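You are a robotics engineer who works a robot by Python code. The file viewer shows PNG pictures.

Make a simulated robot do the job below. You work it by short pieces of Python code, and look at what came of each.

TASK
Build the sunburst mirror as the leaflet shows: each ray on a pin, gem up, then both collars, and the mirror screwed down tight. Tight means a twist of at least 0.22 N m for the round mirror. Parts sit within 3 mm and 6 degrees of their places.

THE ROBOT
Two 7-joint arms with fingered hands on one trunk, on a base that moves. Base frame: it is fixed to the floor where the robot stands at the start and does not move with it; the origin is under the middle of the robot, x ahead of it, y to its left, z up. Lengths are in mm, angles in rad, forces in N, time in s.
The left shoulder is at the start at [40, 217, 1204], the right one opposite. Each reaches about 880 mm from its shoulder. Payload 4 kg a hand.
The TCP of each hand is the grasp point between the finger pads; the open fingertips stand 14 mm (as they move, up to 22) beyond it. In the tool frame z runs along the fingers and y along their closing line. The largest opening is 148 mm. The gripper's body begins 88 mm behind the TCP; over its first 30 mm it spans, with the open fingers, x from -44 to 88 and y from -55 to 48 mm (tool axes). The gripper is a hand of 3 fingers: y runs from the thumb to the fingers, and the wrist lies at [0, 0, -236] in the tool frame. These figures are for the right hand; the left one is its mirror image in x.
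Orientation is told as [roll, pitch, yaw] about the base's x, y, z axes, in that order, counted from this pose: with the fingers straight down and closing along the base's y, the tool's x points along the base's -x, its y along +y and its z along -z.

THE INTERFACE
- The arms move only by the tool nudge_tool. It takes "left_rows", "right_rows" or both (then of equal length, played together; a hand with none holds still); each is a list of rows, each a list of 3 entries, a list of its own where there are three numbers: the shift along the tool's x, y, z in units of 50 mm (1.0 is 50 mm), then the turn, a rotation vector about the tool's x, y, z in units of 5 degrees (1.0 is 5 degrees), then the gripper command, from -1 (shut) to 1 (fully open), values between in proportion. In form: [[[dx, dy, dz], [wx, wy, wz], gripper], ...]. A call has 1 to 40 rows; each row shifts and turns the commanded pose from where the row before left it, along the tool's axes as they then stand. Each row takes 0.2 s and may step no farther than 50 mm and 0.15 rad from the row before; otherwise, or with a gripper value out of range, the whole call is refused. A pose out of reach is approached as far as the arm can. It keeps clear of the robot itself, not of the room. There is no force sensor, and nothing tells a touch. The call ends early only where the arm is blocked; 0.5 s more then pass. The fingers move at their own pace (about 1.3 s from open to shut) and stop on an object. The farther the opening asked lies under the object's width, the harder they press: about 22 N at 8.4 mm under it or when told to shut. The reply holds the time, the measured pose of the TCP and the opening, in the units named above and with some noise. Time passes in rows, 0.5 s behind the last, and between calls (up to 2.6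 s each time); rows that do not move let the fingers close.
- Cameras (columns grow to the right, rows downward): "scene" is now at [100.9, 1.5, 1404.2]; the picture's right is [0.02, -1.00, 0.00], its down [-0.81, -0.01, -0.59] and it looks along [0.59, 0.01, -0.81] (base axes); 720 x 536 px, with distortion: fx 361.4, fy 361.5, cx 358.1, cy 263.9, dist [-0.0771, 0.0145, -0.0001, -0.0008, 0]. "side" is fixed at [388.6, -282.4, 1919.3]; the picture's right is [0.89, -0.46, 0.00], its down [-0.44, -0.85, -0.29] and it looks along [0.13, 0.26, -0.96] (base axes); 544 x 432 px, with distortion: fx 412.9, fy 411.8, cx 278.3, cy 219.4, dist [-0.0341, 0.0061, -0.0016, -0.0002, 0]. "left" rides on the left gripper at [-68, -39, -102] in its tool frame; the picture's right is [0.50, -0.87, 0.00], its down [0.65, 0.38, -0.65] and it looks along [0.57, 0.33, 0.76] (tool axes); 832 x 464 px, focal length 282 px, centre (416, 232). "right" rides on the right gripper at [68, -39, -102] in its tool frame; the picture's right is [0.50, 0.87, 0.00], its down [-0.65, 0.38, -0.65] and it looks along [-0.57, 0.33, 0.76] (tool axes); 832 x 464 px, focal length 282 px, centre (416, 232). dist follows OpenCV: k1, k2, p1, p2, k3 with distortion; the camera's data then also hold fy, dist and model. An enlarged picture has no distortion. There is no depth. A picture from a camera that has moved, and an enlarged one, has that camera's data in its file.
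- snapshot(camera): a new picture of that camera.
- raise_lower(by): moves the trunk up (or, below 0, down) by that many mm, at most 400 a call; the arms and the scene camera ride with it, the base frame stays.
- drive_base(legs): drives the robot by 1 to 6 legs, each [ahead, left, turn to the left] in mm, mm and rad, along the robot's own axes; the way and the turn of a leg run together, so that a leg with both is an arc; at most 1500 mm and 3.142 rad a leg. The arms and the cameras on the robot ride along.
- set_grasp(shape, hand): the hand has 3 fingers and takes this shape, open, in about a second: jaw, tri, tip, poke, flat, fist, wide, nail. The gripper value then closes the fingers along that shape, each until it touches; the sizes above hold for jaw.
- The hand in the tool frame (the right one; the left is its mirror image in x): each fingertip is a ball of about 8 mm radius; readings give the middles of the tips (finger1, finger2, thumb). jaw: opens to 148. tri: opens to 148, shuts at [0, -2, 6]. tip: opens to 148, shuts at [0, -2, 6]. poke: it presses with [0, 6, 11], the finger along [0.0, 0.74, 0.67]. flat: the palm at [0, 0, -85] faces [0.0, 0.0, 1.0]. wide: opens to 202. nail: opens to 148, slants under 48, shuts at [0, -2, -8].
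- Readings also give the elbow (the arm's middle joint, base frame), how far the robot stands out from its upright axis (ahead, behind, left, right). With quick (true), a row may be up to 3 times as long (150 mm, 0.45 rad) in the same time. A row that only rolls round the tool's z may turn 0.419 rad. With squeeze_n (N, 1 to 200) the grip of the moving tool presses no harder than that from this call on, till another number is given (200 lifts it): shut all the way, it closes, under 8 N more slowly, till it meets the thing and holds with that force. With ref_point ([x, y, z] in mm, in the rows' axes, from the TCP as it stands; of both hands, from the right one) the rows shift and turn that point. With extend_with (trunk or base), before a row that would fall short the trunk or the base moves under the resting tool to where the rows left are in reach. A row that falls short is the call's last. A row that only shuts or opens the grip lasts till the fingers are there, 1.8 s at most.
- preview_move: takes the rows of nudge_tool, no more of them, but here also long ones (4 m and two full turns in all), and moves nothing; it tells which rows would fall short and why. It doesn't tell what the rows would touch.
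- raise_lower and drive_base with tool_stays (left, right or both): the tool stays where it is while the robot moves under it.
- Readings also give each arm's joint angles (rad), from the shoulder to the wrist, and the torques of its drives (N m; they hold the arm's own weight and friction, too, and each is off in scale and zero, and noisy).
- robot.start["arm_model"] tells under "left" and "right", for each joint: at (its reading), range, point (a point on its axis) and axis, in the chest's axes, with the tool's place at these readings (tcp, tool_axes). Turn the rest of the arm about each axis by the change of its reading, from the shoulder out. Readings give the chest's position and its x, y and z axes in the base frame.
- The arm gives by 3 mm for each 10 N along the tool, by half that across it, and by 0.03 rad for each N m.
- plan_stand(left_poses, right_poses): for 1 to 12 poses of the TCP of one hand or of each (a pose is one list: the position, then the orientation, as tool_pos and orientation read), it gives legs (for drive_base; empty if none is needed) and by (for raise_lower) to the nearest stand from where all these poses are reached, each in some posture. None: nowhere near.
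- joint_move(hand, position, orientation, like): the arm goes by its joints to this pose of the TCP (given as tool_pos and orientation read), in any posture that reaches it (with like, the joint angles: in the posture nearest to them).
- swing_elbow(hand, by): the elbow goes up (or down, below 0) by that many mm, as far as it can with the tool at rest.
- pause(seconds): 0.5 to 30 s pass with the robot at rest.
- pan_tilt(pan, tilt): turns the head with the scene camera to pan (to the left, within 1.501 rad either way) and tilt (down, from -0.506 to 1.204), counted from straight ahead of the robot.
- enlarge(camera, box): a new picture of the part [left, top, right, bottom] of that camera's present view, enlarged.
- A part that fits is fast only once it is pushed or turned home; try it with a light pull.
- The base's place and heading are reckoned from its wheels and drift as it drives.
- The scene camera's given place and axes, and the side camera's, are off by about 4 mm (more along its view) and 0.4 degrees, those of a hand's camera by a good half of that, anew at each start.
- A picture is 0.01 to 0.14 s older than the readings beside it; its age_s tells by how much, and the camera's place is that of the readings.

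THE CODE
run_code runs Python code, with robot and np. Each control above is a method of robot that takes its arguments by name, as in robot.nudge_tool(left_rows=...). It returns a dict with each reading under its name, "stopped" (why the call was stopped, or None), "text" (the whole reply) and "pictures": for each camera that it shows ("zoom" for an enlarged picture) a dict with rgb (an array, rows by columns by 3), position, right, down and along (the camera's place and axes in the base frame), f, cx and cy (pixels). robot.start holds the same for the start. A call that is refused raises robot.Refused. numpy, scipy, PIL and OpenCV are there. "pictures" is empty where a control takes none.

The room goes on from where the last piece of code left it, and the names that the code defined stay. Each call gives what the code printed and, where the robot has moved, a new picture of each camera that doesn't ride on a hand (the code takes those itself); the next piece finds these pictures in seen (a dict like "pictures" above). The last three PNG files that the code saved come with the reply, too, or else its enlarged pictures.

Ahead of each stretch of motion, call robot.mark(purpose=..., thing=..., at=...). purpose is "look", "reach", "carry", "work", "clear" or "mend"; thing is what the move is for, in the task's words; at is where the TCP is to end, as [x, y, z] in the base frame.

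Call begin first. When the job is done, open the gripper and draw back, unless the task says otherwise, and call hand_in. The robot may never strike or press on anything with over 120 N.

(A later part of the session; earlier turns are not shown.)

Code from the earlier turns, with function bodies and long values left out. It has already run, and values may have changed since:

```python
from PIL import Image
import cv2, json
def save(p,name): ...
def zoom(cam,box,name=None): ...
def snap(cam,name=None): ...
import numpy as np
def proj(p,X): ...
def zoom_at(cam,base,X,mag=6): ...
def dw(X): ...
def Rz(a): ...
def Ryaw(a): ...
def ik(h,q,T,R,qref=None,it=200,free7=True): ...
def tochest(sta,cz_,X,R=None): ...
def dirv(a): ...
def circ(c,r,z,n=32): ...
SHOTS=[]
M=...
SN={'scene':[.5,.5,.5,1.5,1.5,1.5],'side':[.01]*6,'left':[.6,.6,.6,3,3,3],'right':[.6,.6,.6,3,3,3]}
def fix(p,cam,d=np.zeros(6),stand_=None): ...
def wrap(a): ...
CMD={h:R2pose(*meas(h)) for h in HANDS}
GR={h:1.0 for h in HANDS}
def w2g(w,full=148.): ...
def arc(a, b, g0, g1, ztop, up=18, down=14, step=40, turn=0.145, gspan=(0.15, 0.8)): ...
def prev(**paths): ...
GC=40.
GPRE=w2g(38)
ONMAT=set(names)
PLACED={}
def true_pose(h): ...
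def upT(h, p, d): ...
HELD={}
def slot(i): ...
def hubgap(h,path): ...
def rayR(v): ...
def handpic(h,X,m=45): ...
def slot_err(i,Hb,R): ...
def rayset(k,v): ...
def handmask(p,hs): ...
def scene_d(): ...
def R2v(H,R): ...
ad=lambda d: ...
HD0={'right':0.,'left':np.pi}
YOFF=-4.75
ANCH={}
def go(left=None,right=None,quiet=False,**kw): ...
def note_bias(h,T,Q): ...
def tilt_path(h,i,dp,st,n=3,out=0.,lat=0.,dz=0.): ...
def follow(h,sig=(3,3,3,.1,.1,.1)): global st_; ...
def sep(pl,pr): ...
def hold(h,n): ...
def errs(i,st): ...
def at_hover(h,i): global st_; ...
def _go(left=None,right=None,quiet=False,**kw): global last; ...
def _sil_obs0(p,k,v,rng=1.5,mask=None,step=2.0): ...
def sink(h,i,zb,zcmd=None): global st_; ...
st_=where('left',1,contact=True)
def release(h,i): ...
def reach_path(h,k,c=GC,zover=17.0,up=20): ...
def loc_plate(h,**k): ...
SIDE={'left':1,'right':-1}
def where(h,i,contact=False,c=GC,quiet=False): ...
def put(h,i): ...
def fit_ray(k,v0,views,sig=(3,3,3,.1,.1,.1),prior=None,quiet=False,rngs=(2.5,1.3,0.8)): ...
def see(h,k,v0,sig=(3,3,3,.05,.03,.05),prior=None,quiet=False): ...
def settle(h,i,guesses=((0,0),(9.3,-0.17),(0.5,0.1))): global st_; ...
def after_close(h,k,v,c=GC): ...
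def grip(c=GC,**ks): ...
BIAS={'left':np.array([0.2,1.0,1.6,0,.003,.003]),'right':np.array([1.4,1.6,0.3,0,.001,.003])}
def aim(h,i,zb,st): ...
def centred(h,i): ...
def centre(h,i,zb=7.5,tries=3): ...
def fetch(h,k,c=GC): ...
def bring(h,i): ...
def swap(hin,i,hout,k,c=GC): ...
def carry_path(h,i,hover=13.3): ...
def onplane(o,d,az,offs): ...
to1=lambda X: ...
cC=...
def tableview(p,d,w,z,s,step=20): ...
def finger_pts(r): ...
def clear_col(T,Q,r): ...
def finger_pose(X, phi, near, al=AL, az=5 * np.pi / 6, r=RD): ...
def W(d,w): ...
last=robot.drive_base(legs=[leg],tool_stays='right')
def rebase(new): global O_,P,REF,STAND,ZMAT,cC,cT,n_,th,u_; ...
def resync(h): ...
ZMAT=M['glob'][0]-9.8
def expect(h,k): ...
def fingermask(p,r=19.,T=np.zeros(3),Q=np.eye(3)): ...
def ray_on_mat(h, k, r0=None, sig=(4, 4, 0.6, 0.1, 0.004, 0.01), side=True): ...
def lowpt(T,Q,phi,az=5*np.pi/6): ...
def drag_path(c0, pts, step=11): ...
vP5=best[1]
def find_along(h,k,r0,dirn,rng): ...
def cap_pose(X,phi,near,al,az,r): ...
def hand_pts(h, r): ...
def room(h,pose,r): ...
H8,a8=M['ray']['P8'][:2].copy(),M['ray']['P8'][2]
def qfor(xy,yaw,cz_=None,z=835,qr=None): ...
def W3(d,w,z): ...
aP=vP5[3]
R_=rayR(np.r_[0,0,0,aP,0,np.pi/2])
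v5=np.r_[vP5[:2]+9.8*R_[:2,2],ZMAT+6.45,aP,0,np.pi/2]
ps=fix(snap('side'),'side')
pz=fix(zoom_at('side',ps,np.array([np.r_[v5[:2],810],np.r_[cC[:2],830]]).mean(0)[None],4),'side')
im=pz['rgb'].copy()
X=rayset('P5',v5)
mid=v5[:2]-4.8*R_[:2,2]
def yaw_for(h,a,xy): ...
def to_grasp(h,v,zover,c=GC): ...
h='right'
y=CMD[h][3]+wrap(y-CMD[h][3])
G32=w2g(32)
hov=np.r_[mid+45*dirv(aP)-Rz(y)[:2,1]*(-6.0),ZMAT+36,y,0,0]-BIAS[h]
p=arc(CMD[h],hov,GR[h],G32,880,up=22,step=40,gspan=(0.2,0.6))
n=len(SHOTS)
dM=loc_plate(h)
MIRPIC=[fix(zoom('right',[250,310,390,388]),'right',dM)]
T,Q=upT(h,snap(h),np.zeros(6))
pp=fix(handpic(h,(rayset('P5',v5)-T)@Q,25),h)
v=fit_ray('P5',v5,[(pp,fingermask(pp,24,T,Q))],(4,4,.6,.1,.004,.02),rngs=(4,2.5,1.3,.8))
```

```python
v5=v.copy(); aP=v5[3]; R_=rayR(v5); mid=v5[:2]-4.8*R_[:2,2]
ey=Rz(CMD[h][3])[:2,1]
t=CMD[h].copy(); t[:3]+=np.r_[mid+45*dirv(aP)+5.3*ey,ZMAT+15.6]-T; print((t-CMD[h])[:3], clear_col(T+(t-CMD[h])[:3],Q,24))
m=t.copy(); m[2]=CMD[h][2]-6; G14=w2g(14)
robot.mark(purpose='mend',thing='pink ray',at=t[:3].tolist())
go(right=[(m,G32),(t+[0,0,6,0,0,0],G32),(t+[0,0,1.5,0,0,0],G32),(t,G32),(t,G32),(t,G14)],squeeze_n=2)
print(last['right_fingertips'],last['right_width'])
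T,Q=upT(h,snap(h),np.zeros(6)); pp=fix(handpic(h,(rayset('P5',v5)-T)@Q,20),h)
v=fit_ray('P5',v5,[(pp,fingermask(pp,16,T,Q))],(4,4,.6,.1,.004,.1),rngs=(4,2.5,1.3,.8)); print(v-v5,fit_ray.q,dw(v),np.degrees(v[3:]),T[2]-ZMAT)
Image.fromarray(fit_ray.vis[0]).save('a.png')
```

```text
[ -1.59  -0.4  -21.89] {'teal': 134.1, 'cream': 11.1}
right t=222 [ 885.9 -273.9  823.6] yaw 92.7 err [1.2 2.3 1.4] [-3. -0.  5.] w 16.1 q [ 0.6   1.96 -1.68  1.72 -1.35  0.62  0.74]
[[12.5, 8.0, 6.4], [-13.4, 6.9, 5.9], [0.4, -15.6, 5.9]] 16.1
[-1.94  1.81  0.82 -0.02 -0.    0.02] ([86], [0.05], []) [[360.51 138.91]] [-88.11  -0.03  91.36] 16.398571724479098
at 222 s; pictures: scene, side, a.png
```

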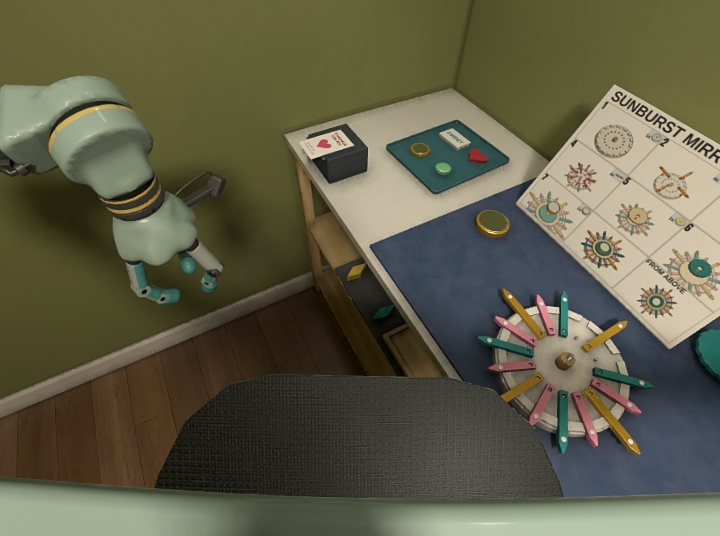

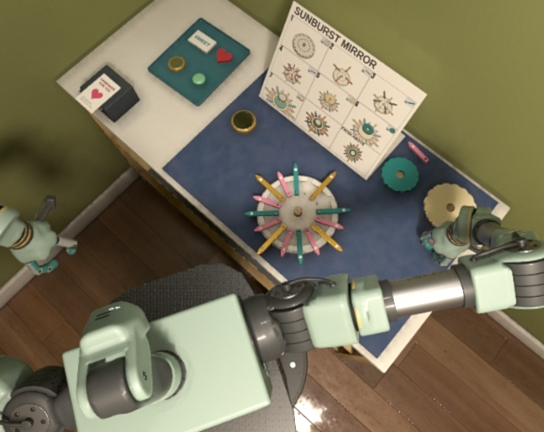

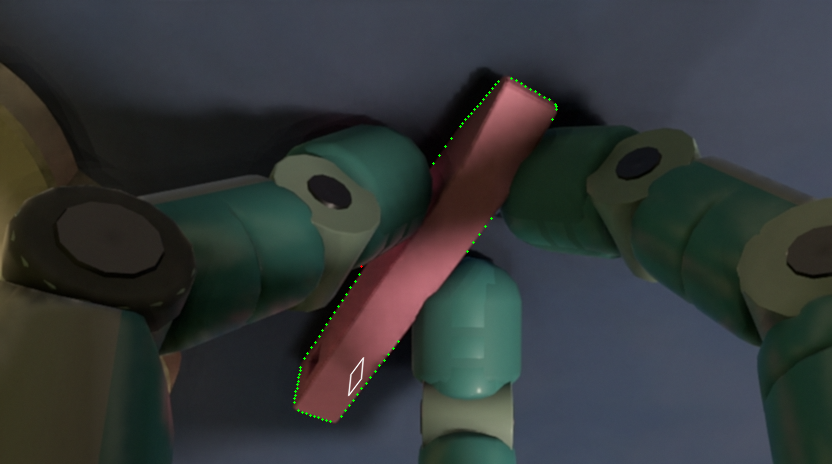

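```python
vh=R2v(Q.T@(v[:3]-T),Q.T@rayR(v))
c0=CMD[h].copy(); e3=np.r_[ey,0,0,0,0]; up=np.array([0,0,1.,0,0,0])
t=c0+40*e3
robot.mark(purpose='mend',thing='pink ray',at=t[:3].tolist())
go(right=[(c0+3*up,G14),(c0+4*up+6*e3,G14),(c0+4*up+20*e3,G14),(c0+4*up+34*e3,G14),(t+2.5*up,G14),(t,G14),(t,G14),(t,G32)])
T,Q=upT(h,snap(h),np.zeros(6)); v0=R2v(T+Q@vh[:3],Q@rayR(vh)); v0[4]=0; v0[5]=np.pi/2
pp=fix(handpic(h,(rayset('P5',v0)-T)@Q,20),h)
v=fit_ray('P5',v0,[(pp,fingermask(pp,24,T,Q))],(4,4,1.5,.1,.004,.02),rngs=(4,2.5,1.3,.8)); print(v-v0,fit_ray.q,dw(v),np.degrees(v[3:]),'ray z',v[2]-ZMAT,'tcp',T[2]-ZMAT)
print('in hand',Q.T@(v[:3]-T),last['right_fingertips'])
Image.fromarray(fit_ray.vis[0]).save('a.png')
```

```text
right t=225 [ 846.4 -276.   824.2] yaw 92.7 err [1.6 2.2 2. ] [-3. -0.  5.] w 32.0 q [ 0.5   1.99 -1.66  1.89 -1.51  0.5   0.99]
[-0.37 -0.21  0.26 -0.   -0.    0.  ] ([118], [0.05], [1.04]) [[323.2  149.95]] [-88.12  -0.02  90.22] ray z 6.490812287772201 tcp 15.724258559201758
in hand [45.29  0.63 -9.29] [[19.1, 11.4, 6.5], [-19.2, 12.0, 5.0], [-0.4, -24.5, 5.9]]
at 225 s; pictures: scene, side, a.png
```

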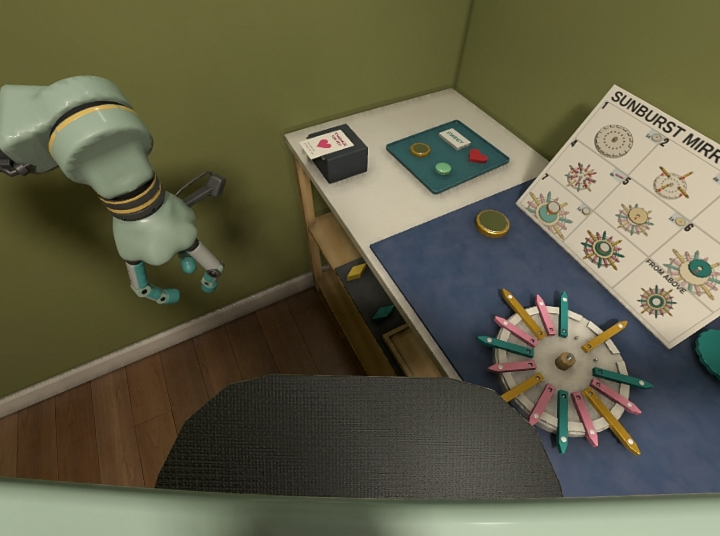

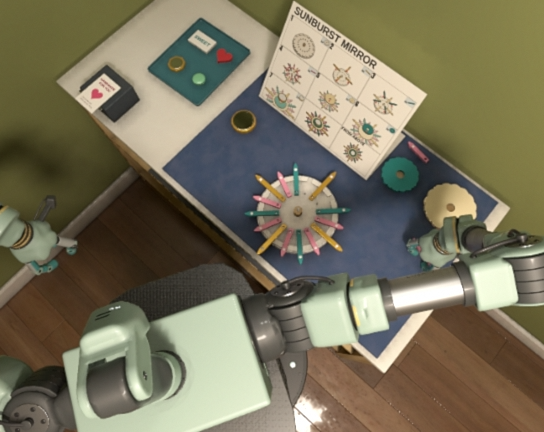

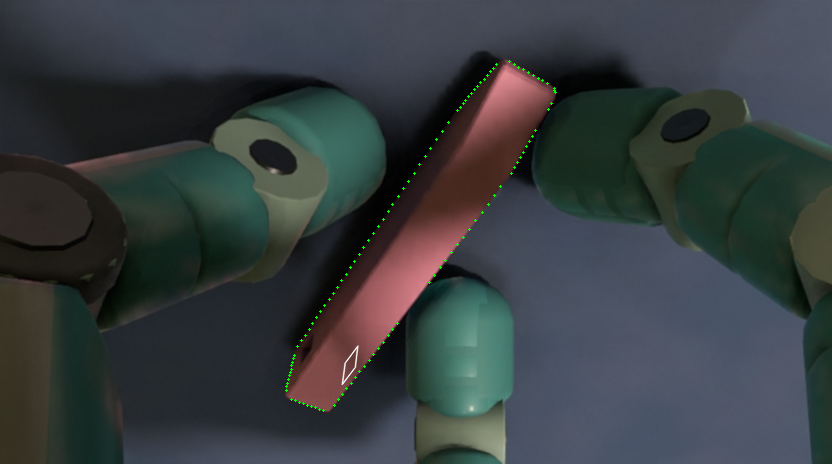

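```python
v5=v.copy(); aP=v5[3]; vh=Q.T@(v[:3]-T)
ey=np.r_[dirv(aP-np.pi/2),0,0,0,0]; ex=np.r_[-dirv(aP),0,0,0,0]; print(ey[:2],Rz(CMD[h][3])[:2,1])
off=11.7-((v5[:2]-T[:2])@ey[:2])-8.3; al=(v5[:2]-T[:2])@ex[:2]-23; dz=20.2-(T[2]-ZMAT); print(off,al,dz)
c0=CMD[h].copy(); dyaw=np.array([0,0,0,wrap(aP+np.pi-np.arctan2(Q[1,0],Q[0,0])),0,0]); print(np.degrees(dyaw[3]))
s0=c0+al*ex-off*ey+dz*up+dyaw
p=[(c0+dz*up+1.0*ey+0.15*al*ex,G32),(c0+dz*up+1.0*ey+0.65*al*ex+dyaw,G32),(s0+(off+0.5)*ey,G32),(s0+1.0*ey,G32)]+[(s0-f*ey+z*up,G32) for f,z in ((0,0),(2.7,1.2),(5.5,2.2),(8.3,3),(11,3.5),(13,3.9))]
robot.mark(purpose='mend',thing='pink ray',at=p[-1][0][:3].tolist()); go(right=p)
T,Q=upT(h,snap(h),np.zeros(6)); r0=np.r_[v5[:2]-16.3*ey[:2],aP]
v,T,Q=ray_on_mat(h,'P5',r0); print('tcp',T[2]-ZMAT,'in hand',Q.T@(v[:3]-T))
Image.fromarray(fit_ray.vis[0]).save('a.png')
```

```text
[-1.   -0.03] [-1.   -0.05]
2.156923445078119 22.283736284624233 4.475741440798242
-0.7693876437719984
right t=228 [ 862.7 -253.4  831.9] yaw 92.3 err [3.5 2.  1.3] [4. 1. 7.] w 31.5 q [ 0.5   1.97 -1.57  1.84 -1.48  0.59  0.94]
P5 at [332.7 144.4] z 0.1 heading -107.1 moved [-5.4 -2.5] ([51], [0.08], [])
tcp 22.345572133757514 in hand [ 23.73   4.75 -12.51]
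at 228 s; pictures: scene, side, a.png
```

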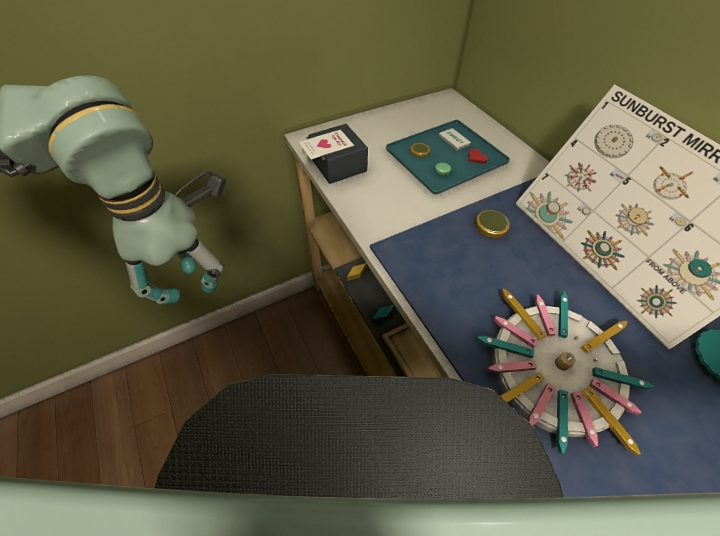

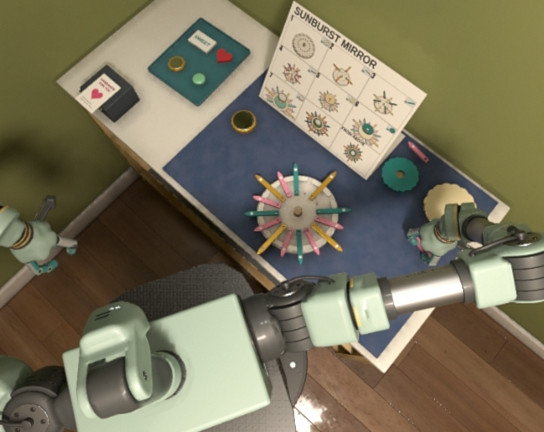

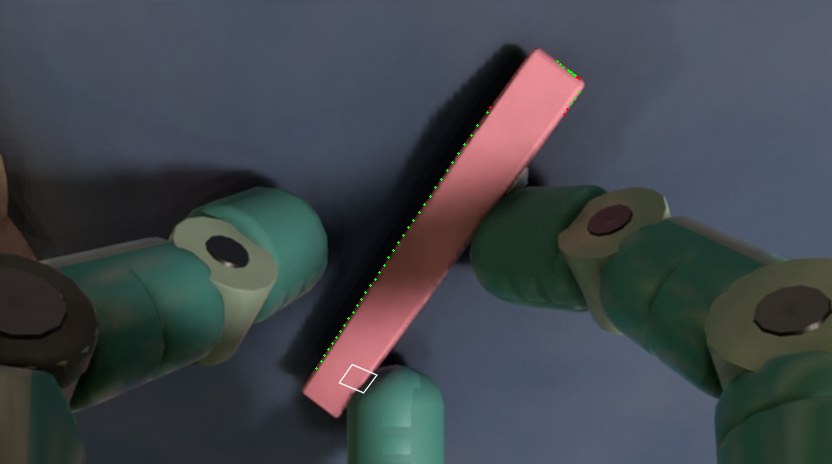

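```python
def tilted(phi,slide=0):
    # ray tipped by phi about its far lower edge
    piv=np.r_[v5[:2]-(9.3+slide)*ey[:2],ZMAT]; a=-9.3*np.cos(phi)+6.45*np.sin(phi); b=9.3*np.sin(phi)+6.45*np.cos(phi)
    return np.r_[piv+np.r_[-a*ey[:2],b],aP,0,np.pi/2-phi]
pp=fix(handpic(h,(rayset('P5',tilted(.5))-T)@Q,20),h); mk=fingermask(pp,24,T,Q); best=None
for phi in (.3,.45,.6,.75):
    for sl in (0,2,4):
        try: v=fit_ray('P5',tilted(phi,sl),[(pp,mk)],(4,4,2,.1,.01,.2),rngs=(2.5,1.3,.8))
        except Exception as e: continue
        low=rayset('P5',v)[:,2].min()-ZMAT
        print(phi,sl,round(fit_ray.score),np.degrees(v[3:]).round(1),'low %.1f'%low,(Q.T@(v[:3]-T)).round(1))
        if best is None or fit_ray.score>best[0]: best=(fit_ray.score,v,fit_ray.vis[0])
v=best[1]; Image.fromarray(best[2]).save('a.png'); print(last['right_fingertips'],last['right_tool_pos'][2]-ZMAT)
```

```text
0.3 0 9 [-80.9   0.   75.4] low -2.3 [ 22.4  11.  -16.1]
0.3 2 20 [-83.2   0.   86.1] low -0.1 [ 22.8  10.6 -15.4]
0.3 4 84 [-87.3  -0.1  66.9] low -0.8 [ 23.3   6.8 -13.5]
0.45 0 14 [-86.3   0.   83.6] low 1.1 [ 23.1  10.1 -13.8]
0.45 2 12 [-85.8   0.   90.4] low 0.7 [ 23.1  10.6 -15.2]
0.45 4 88 [-87.3  -0.1  66.6] low -0.6 [ 23.2   6.7 -13.3]
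0.6 0 9 [-80.8  -0.   84.4] low 3.4 [ 20.    9.2 -11.7]
0.6 2 92 [-87.3  -0.   65.3] low -0.1 [ 23.1   6.5 -12.7]
0.6 4 88 [-87.3  -0.1  66.1] low -0.5 [ 23.2   6.6 -13.1]
0.75 0 71 [-87.2  -0.1  63.7] low -0.0 [ 23.    6.5 -12.4]
0.75 2 84 [-87.3  -0.1  66. ] low -0.4 [ 23.1   6.6 -13. ]
0.75 4 89 [-87.3  -0.1  66.2] low -0.5 [ 23.2   6.7 -13.2]
[[20.5, 10.9, 5.8], [-21.4, 11.9, 5.5], [-0.4, -24.5, 5.9]] 23.51731682753268
at 228 s; pictures: a.png
```

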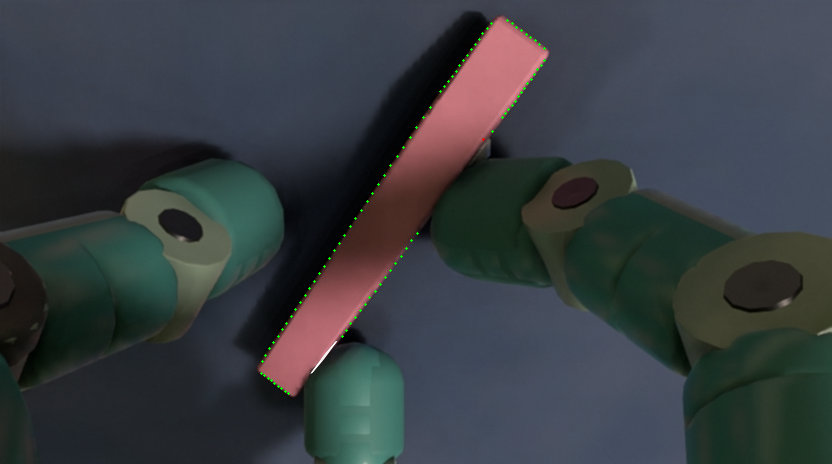

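```python
c0=CMD[h].copy(); pivw=T+Q@np.array([23.1,0.8,0])
p=[(c0-f*ey+z*up,G32) for f,z in ((2,.3),(4.5,.5),(7,.5),(9,.4))]
robot.mark(purpose='mend',thing='pink ray',at=p[-1][0][:3].tolist()); go(right=p)
r0=np.r_[pivw[:2]-6*ey[:2],v[3]]
v,T,Q=ray_on_mat(h,'P5',r0); print('tcp',T[2]-ZMAT,'in hand',Q.T@(v[:3]-T))
Image.fromarray(fit_ray.vis[0]).save('a.png')
```

```text
right t=229 [ 869.1 -254.4  830.8] yaw 92.3 err [ 0.9  0.8 -0.2] [4. 1. 7.] w 31.5 q [ 0.51  1.96 -1.58  1.8  -1.44  0.61  0.89]
P5 at [341.4 143.7] z -0.0 heading -107.3 moved [-1.6  2.5] ([49], [0.05], [])
tcp 21.466748043558482 in hand [ 23.49   4.26 -11.74]
at 230 s; pictures: scene, side, a.png
```

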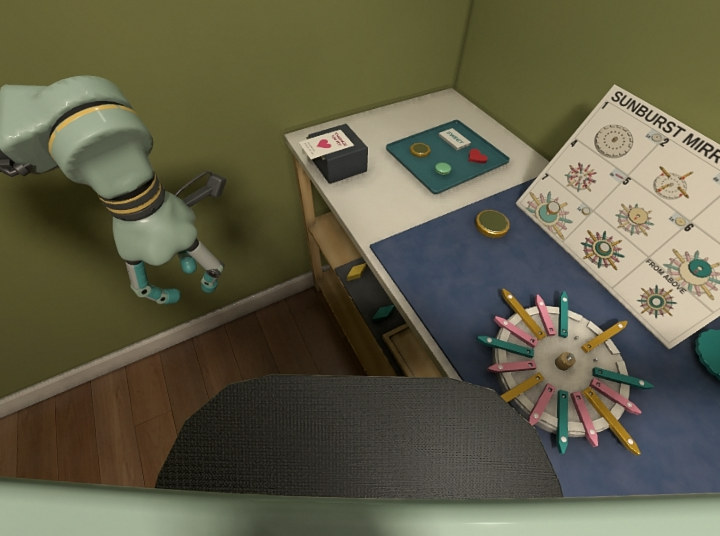

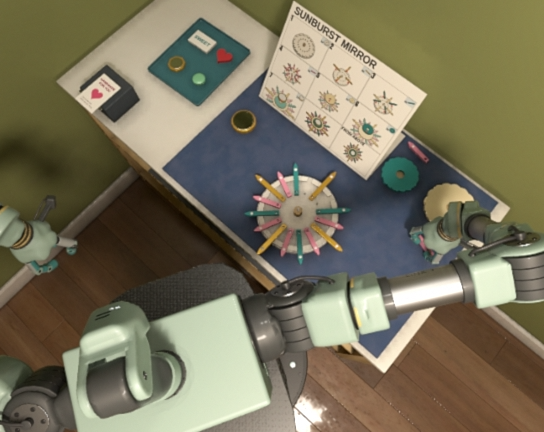

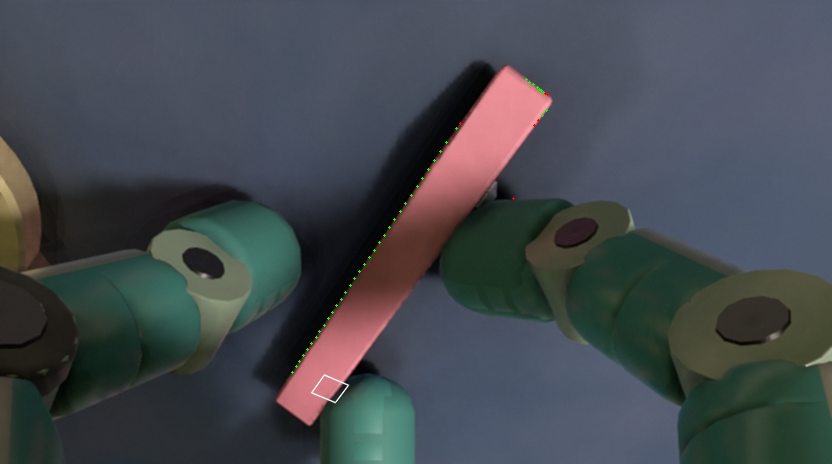

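```python
pp=fix(handpic(h,(rayset('P5',tilted(.45,12))-T)@Q,20),h); mk=fingermask(pp,24,T,Q)
v0=best[1].copy(); v0[:2]-=8.3*ey[:2]
v=fit_ray('P5',v0,[(pp,mk)],(4,4,2,.1,.01,.2),prior=lambda v:[(rayset('P5',v)[:,2].min()-ZMAT)/.3],rngs=(2.5,1.3,.8)); print(np.degrees(v[3:]),Q.T@(v[:3]-T),fit_ray.q)
c0=CMD[h].copy(); pivw=v[:3]-np.r_[5.7*ey[:2],0]
p=[(c0-f*ey+z*up,G32) for f,z in ((1.6,1.4),(3.8,3.0),(6.3,4.5),(9,5.7),(11.5,6.5),(13.5,6.8))]
print([clear_col(T+(q-c0)[:3],Q,24) for q,g in p[-2:]])
robot.mark(purpose='mend',thing='pink ray',at=p[-1][0][:3].tolist()); go(right=p)
r0=np.r_[pivw[:2]-9*ey[:2],v[3]]
v,T,Q=ray_on_mat(h,'P5',r0); print('tcp',T[2]-ZMAT,'in hand',Q.T@(v[:3]-T))
Image.fromarray(fit_ray.vis[0]).save('a.png')
```

```text
[-87.5    0.15  66.51] [ 22.71   5.89 -12.24] ([100], [0.05], [1.25])
[{'teal': 118.6, 'cream': 7.9}, {'teal': 118.0, 'cream': 6.9}]
right t=231 [ 884.9 -252.5  838.2] yaw 92.3 err [3.2 2.2 0.4] [4. 1. 7.] w 31.5 q [ 0.53  1.97 -1.56  1.75 -1.39  0.66  0.8 ]
P5 at [351.7 138.9] z -0.1 heading -107.5 moved [-1.9 -0.6] ([104], [0.03], [0.07])
tcp 29.724239607564982 in hand [ 22.94   6.61 -20.05]
at 231 s; pictures: scene, side, a.png
```

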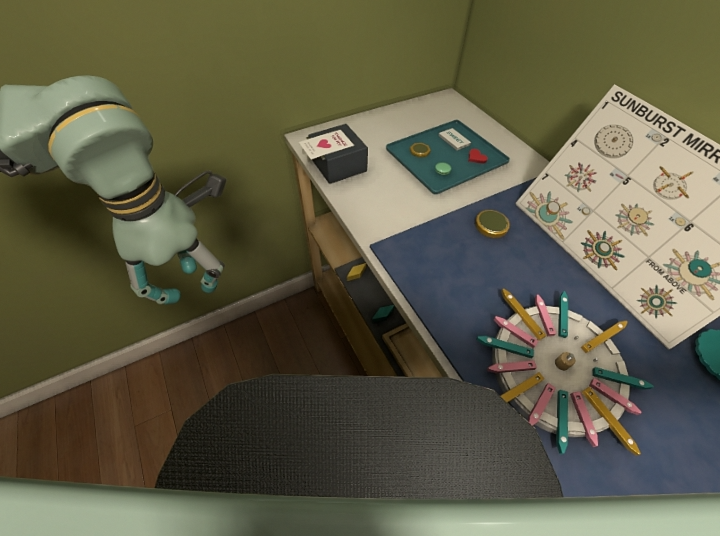

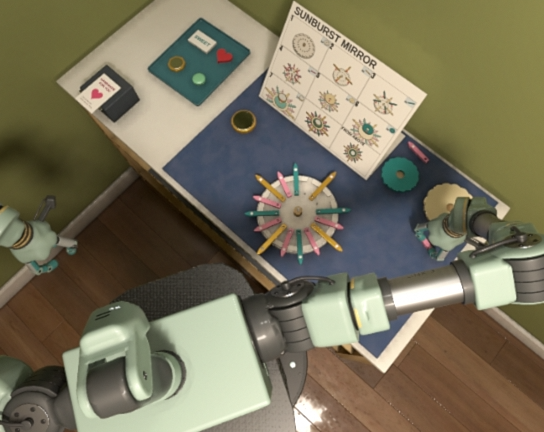

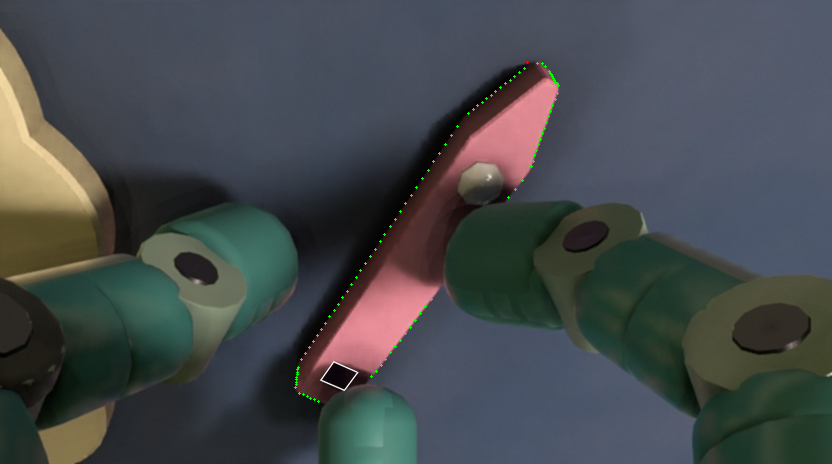

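```python
M['ray']['P5']=np.r_[v[:2],v[3]]; ONMAT.add('P5')
vh=R2v(Q.T@(v[:3]-T),Q.T@rayR(v)); vh[3]=HD0[h]+wrap(vh[3]-HD0[h]); c0=CMD[h].copy()
t=to_grasp(h,vh,16.5,38); print((t-c0).round(2),clear_col(T+(t-c0)[:3],Q,27))
m=t.copy(); m[2]=c0[2]-3
robot.mark(purpose='reach',thing='pink ray',at=t[:3].tolist())
go(right=[(c0+(m-c0)*.35,GPRE),(c0+(m-c0)*.85,GPRE),(m-[0,0,1.5,0,0,0],GPRE),(t+[0,0,3,0,0,0],GPRE),(t,GPRE)])
im=grip(38,right='P5'); Image.fromarray(im).save('a.png')
```

```text
[-10.63 -15.48 -13.34   0.     0.     0.  ] {'teal': 133.1, 'cream': 15.9}
right t=233 [ 872.9 -267.3  825.7] yaw 92.3 err [1.8 2.9 1.3] [-1.  1.  7.] w 37.3 q [ 0.54  1.97 -1.63  1.78 -1.4   0.59  0.83]
 in hand P5 [37.73 -4.16 -8.01] hd 0.30 pitch 0.14 roll 0.0 ([126], [0.03], [0.17])
 in hand P5 [37.22 -4.02 -5.8 ] hd 0.89 pitch 0.27 roll 0.5 ([95], [0.05], [0.28])
  tips [[15.8, 9.1, 6.7], [-16.4, 8.8, 5.8], [1.6, -17.8, 6.4]] w 20.6 read z over mat 16.4 16.4
at 234 s; pictures: scene, side, a.png
```

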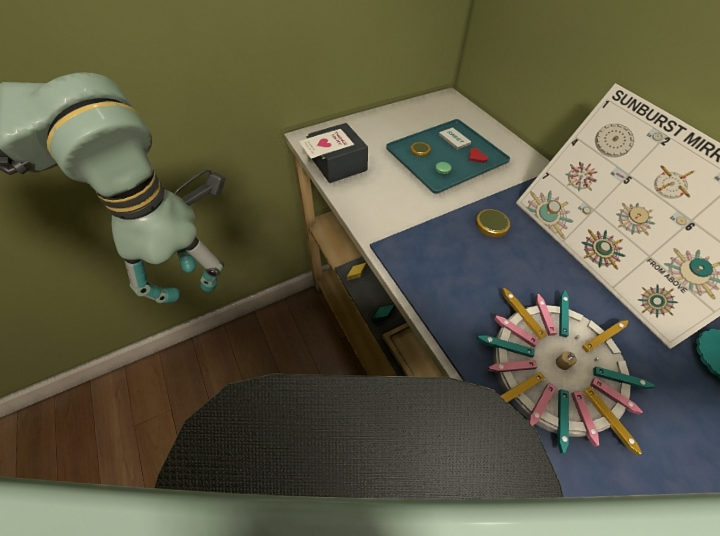

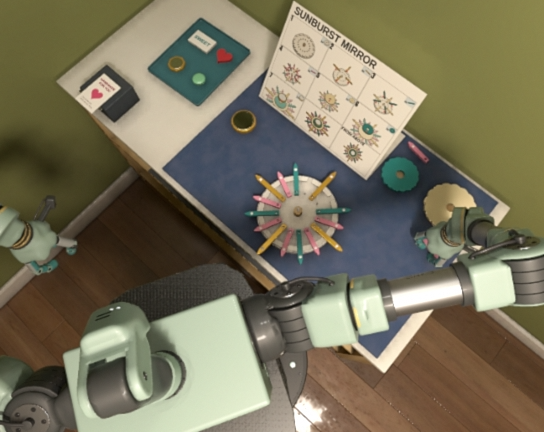

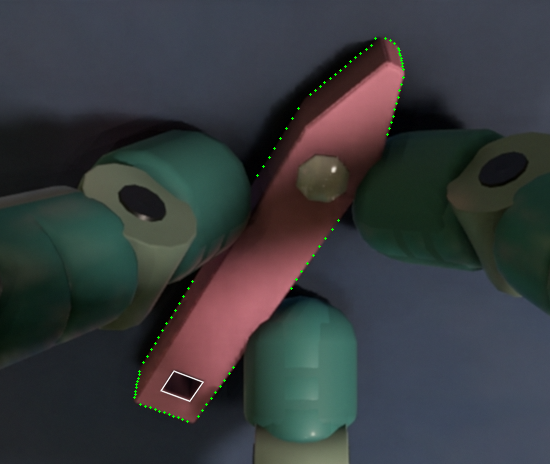

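```python
k,vh=HELD[h]
for i in range(3): vf=see(h,'P5',vh,sig=(3,3,3,.05,.004,.03))
print([round(true_pose(h)[2]-ZMAT,1) for i in range(4)])
p,t=carry_path(h,0); print(len(p),hubgap(h,p),yaw_for(h,slot(0)[1],slot(0)[0]+40*dirv(slot(0)[1])))
for q,g in p[::2]: print(dw(q)[0].round(0),q[2].round(1),np.degrees(q[3:]).round(0),room('right',q,16))
save(snap('right'),'r.png')
```

```text
in hand P5 [37.66 -3.84 -6.47] hd 0.87 pitch 0.25 roll 0.1 ([95], [0.04], [0.12])
 in hand P5 [37.66 -3.85 -6.46] hd 0.87 pitch 0.25 roll 0.1 ([95], [0.04], [0.12])
 in hand P5 [37.66 -3.85 -6.47] hd 0.86 pitch 0.25 roll 0.1 ([95], [0.04], [0.12])
[np.float64(16.4), np.float64(16.4), np.float64(16.4), np.float64(16.4)]
16 49.46603240088914 (np.float64(3.071845722277976), np.float64(0.11219966756700028), np.float64(4.424387957061564e-07))
[333. 103.] 826.2 [93. -0. -0.] {'wall': 227, 'leaflet': 215, 'teal': 138.8, 'cream': 24.3}
[333. 103.] 845.4 [93. -0. -0.] {'wall': 227, 'leaflet': 219, 'teal': 143.8, 'cream': 32.1}
[327. 130.] 855.2 [100.  -0.  -0.] {'wall': 232, 'leaflet': 204, 'teal': 135.8, 'cream': 37.3}
[313. 183.] 866.9 [115.  -0.  -0.] {'wall': 236, 'leaflet': 176, 'teal': 100.9, 'cream': 63.9}
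[300. 237.] 866.9 [130.  -0.  -1.] {'wall': 234, 'leaflet': 125, 'teal': 81.0, 'cream': 105.0}
[286. 291.] 866.9 [145.  -0.  -1.] {'wall': 236, 'leaflet': 98, 'teal': 88.9, 'cream': 141.0}
[273. 344.] 864.4 [160.  -0.  -1.] {'wall': 243, 'leaflet': 92, 'teal': 115.4, 'cream': 176.0}
[261. 389.] 859.0 [173.  -0.  -1.] {'wall': 254, 'leaflet': 94, 'teal': 127.2, 'cream': 208.7}
at 234 s; pictures: r.png
```

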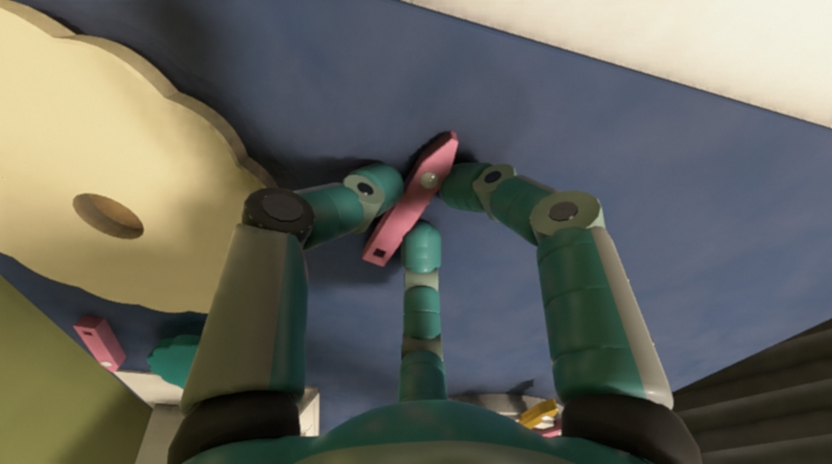

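```python
HELD[h]=('P5',vf); ANCH[h]=vf.copy()
p,t=carry_path(h,0); robot.mark(purpose='carry',thing='pink ray',at=t[:3].tolist())
go(right=p[:2],quiet=True)
v2=see(h,'P5',vf,sig=(3,3,3,.05,.05,.1)); assert abs(v2[5])<0.12 and abs(v2[2]-vf[2])<2.5 and fit_ray.q[0][0]>60
go(right=p[2:])
v2=see(h,'P5',v2,sig=(3,3,3,.05,.05,.1)); Image.fromarray(fit_ray.vis[0]).save('a.png')
save(snap('right'),'r.png')
```

```text
in hand P5 [37.8  -3.48 -6.04] hd 0.88 pitch -0.11 roll -1.0 ([93], [0.03], [0.11])
right t=239 [702.8 -14.7 861.9] yaw 175.1 err [1.6 3.2 3.3] [-1.  3. -1.] w 19.3 q [ 0.33  1.42 -0.6   2.14 -2.38  1.72  0.05]
 in hand P5 [37.72 -3.05 -5.53] hd 1.58 pitch -1.13 roll -0.0 ([92], [0.04], [0.14, 0.09])
at 239 s; pictures: scene, side, a.png, r.png
```

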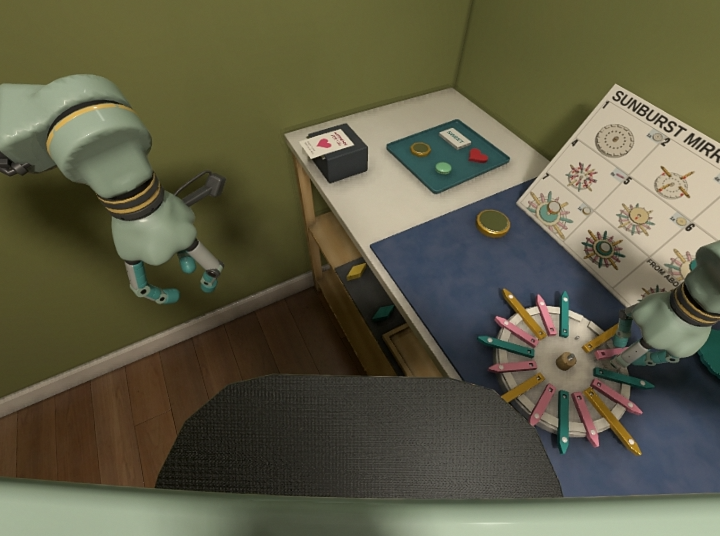

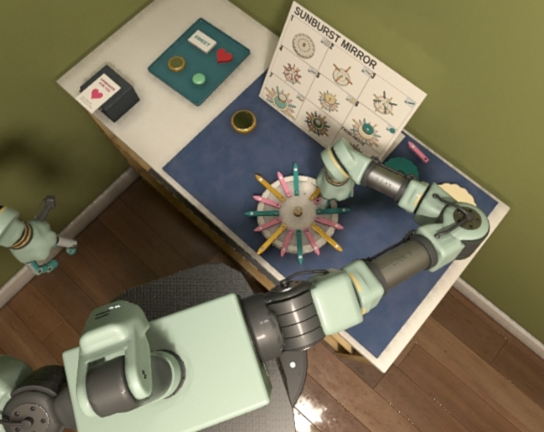

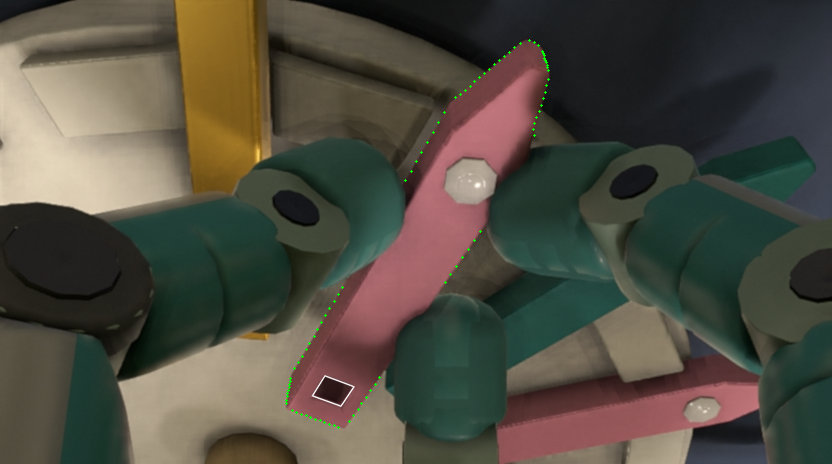

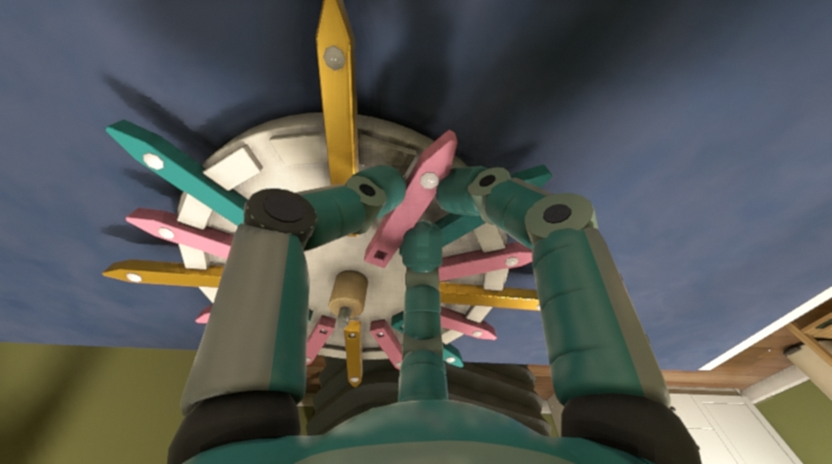

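```python
HELD[h]=('P5',v2); ANCH[h]=v2.copy()
at_hover(h,0); print(loc_plate.txt); Image.fromarray(loc_plate.vis).save('b.png')
def scene_check(h,i):
    k=HELD[h][0]; Hb,R,T,Q=st_; vw=where.vw; X=rayset(k,vw); r=8+last[h+'_width']/2
    p2=fix(zoom_at('scene',fix(snap('scene'),'scene'),X,6),'scene',scene_d())
    v=fit_ray(k,vw,[(p2,handmask(p2,[(h,T,Q,r)]))],(3,3,.05,.01,.002,.005)); R=rayR(v); print(' scene:',fit_ray.q); slot_err(i,v[:3]-9.8*R[:,2],R)
    return v,p2
v,p2=scene_check(h,0); Image.fromarray(fit_ray.vis[0]).save('a.png')
```

```text
in hand P5 [37.73 -3.06 -5.52] hd 1.57 pitch -1.14 roll 0.0 ([92], [0.04], [0.13, 0.09])
 loc d [ 0.1  1.9 -0.6  1.8 -2.3  0.2] feat 9 bad {'T3sh': np.float64(16.9)} blocks 8 med 0.05
 slot 0: along -0.25 lat 1.73 | lat at rim 2.18 | dyaw 0.63 | bottom over plate 17.20 (rim 17.26) pitch 0.1 roll 0.3
 loc d [ 0.1  1.9 -0.6  1.8 -2.3  0.2] feat 9 bad {'T3sh': np.float64(16.9)} blocks 8 med 0.05

Traceback (most recent call last):
  File "code121", line 8, in <module>
    v,p2=scene_check(h,0); Image.fromarray(fit_ray.vis[0]).save('a.png')
         ~~~~~~~~~~~^^^^^
  File "code121", line 4, in scene_check
    k=HELD[h][0]; Hb,R,T,Q=st_; vw=where.vw; X=rayset(k,vw); r=8+last[h+'_width']/2
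                                   ^^^^^^^^
AttributeError: 'function' object has no attribute 'vw'
at 239 s; pictures: b.png
```

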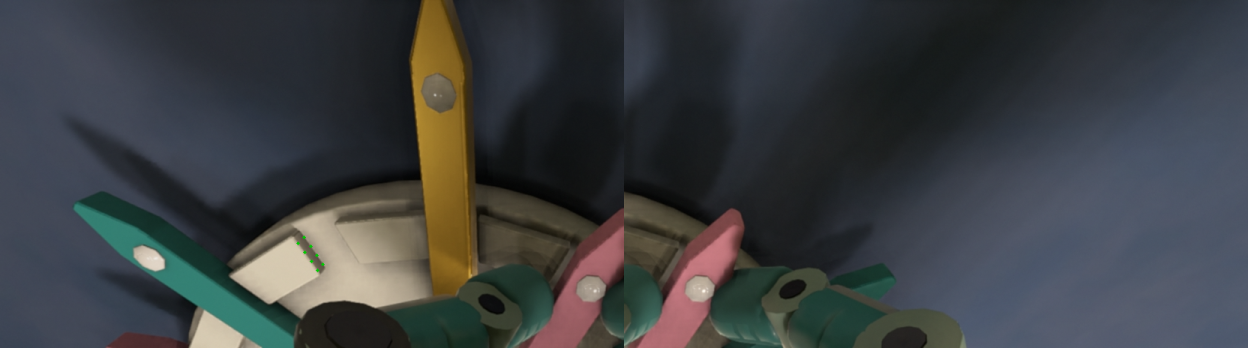

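```python
print(PLACED,SN)
def scene_check(h,i):
    k=HELD[h][0]; Hb,R,T,Q=st_; vw=R2v(Hb+9.8*R[:,2],R); X=rayset(k,vw); r=8+last[h+'_width']/2
    p2=fix(zoom_at('scene',fix(snap('scene'),'scene'),X,6),'scene',scene_d())
    v=fit_ray(k,vw,[(p2,handmask(p2,[(h,T,Q,r)]))],(3,3,.05,.01,.002,.005)); R=rayR(v); print(' scene:',fit_ray.q); slot_err(i,v[:3]-9.8*R[:,2],R)
    return v,p2
v,p2=scene_check(h,0); Image.fromarray(fit_ray.vis[0]).save('a.png')
```

```text
{5: 'G1s', 13: 'G4s', 1: 'G3s', 9: 'G2s', 3: 'T2s', 7: 'T1s', 15: 'T4s', 11: 'T3s', 6: 'P1s', 14: 'P3s', 8: 'P2s', 12: 'P4s', 10: 'P6s', 4: 'P7s'} {'scene': [0.5, 0.5, 0.5, 1.5, 1.5, 1.5], 'side': [0.01, 0.01, 0.01, 0.01, 0.01, 0.01], 'left': [0.6, 0.6, 0.6, 3, 3, 3], 'right': [0.6, 0.6, 0.6, 3, 3, 3]}
 scene: ([51], [0.07], [0.11])
 slot 0: along -0.14 lat 1.66 | lat at rim 2.19 | dyaw 0.74 | bottom over plate 17.20 (rim 17.27) pitch 0.1 roll 0.3
at 239 s; pictures: a.png
```

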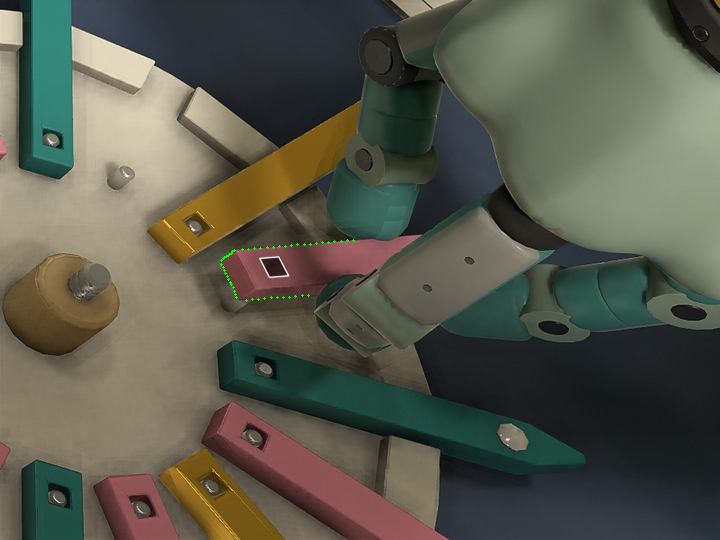

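```python
sink(h,0,7.5); print(centred(h,0)); a_=fit_ray.vis[0]
v,p2=scene_check(h,0); Image.fromarray(fit_ray.vis[0]).save('a.png'); Image.fromarray(a_).save('b.png')
```

```text
in hand P5 [37.74 -2.98 -5.27] hd 1.68 pitch -1.50 roll -0.0 ([93], [0.05], [0.12, 0.05])
 loc d [-0.7  1.1 -0.1  2.1 -2.2 -0.6] feat 8 bad {'T3sh': np.float64(16.6), 'pin2': np.float64(33.1)} blocks 8 med 0.12
 slot 0: along -0.21 lat 0.65 | lat at rim 0.78 | dyaw 0.18 | bottom over plate 7.12 (rim 6.91) pitch -0.3 roll 0.2
  cmd [ 0.03 -1.66 -9.7 ] got [ -0.01  -1.36 -10.35]
False
 scene: ([51], [0.05], [0.08])
 slot 0: along -0.09 lat 0.69 | lat at rim 0.89 | dyaw 0.28 | bottom over plate 7.12 (rim 6.92) pitch -0.3 roll 0.3
at 240 s; pictures: scene, side, a.png, b.png
```

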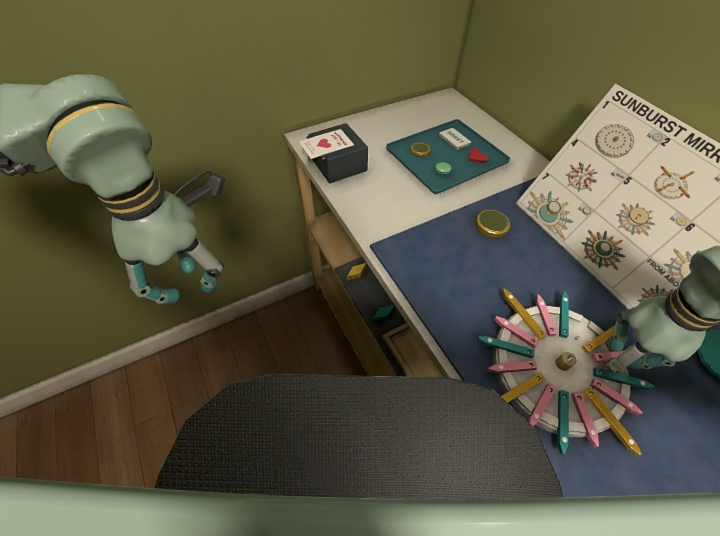

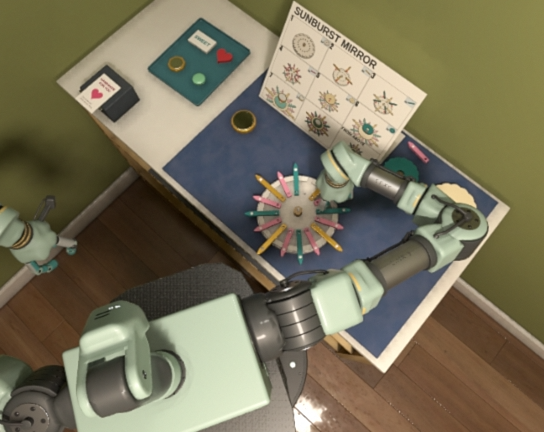

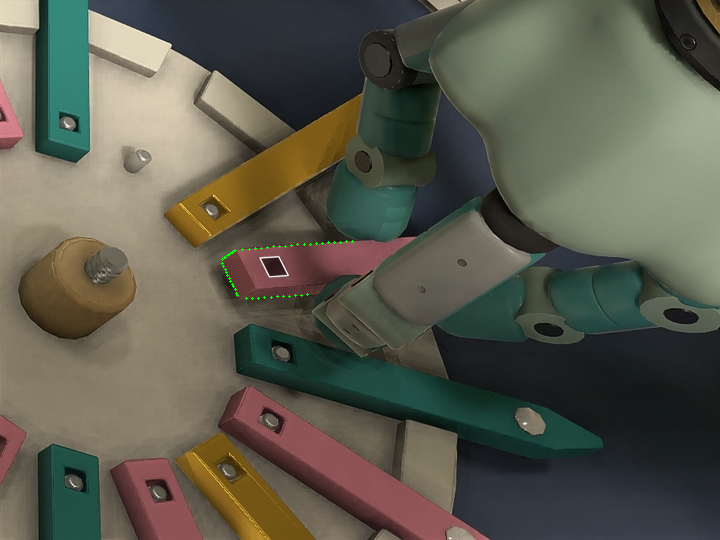

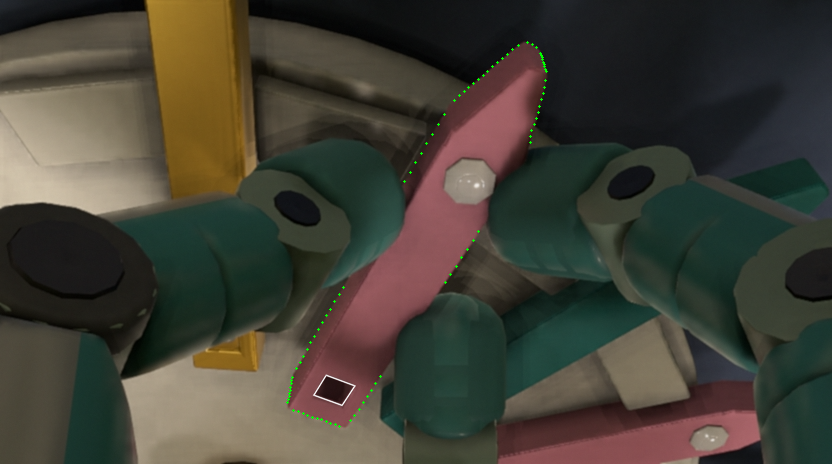

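```python
sink(h,0,7.0,zcmd=CMD[h][2]-0.4); ok=centred(h,0); print(ok)
v,p2=scene_check(h,0); im=fit_ray.vis[0]
if ok: ok=release(h,0); im=settle.vis[1]
Image.fromarray(im).save('a.png')
```

```text
in hand P5 [37.66 -3.48 -5.58] hd 0.99 pitch -1.06 roll 0.5 ([92], [0.04], [0.09, 0.03])
 loc d [-1.8  0.3 -0.   0.7 -1.2  0.1] feat 7 bad {'T3sh': np.float64(16.9)} blocks 8 med 0.11
 slot 0: along -0.47 lat -0.41 | lat at rim -0.76 | dyaw -0.49 | bottom over plate 6.01 (rim 6.14) pitch 0.2 roll 0.8
  cmd [ 0.12 -0.83 -0.4 ] got [-0.56 -1.62 -0.78]
True
 scene: ([51], [0.06], [0.11])
 slot 0: along -0.40 lat -0.37 | lat at rim -0.66 | dyaw -0.41 | bottom over plate 6.01 (rim 6.14) pitch 0.2 roll 0.9
 loc d [-1.6  0.3 -0.   0.9 -1.8  0.2] feat 11 bad {'T3sh': np.float64(16.1), 'P5sh': np.float64(3.1), 'pin2': np.float64(21.8)} blocks 8 med 0.17
 settled ([117, 59], [0.05, 0.05], [0.1, 0.04, 0.09])
 slot 0: along -0.28 lat 0.58 | lat at rim 0.20 | dyaw -0.53 | bottom over plate -0.33 (rim -0.37) pitch -0.1 roll 0.5
 SEATED
at 241 s; pictures: scene, side, a.png
```

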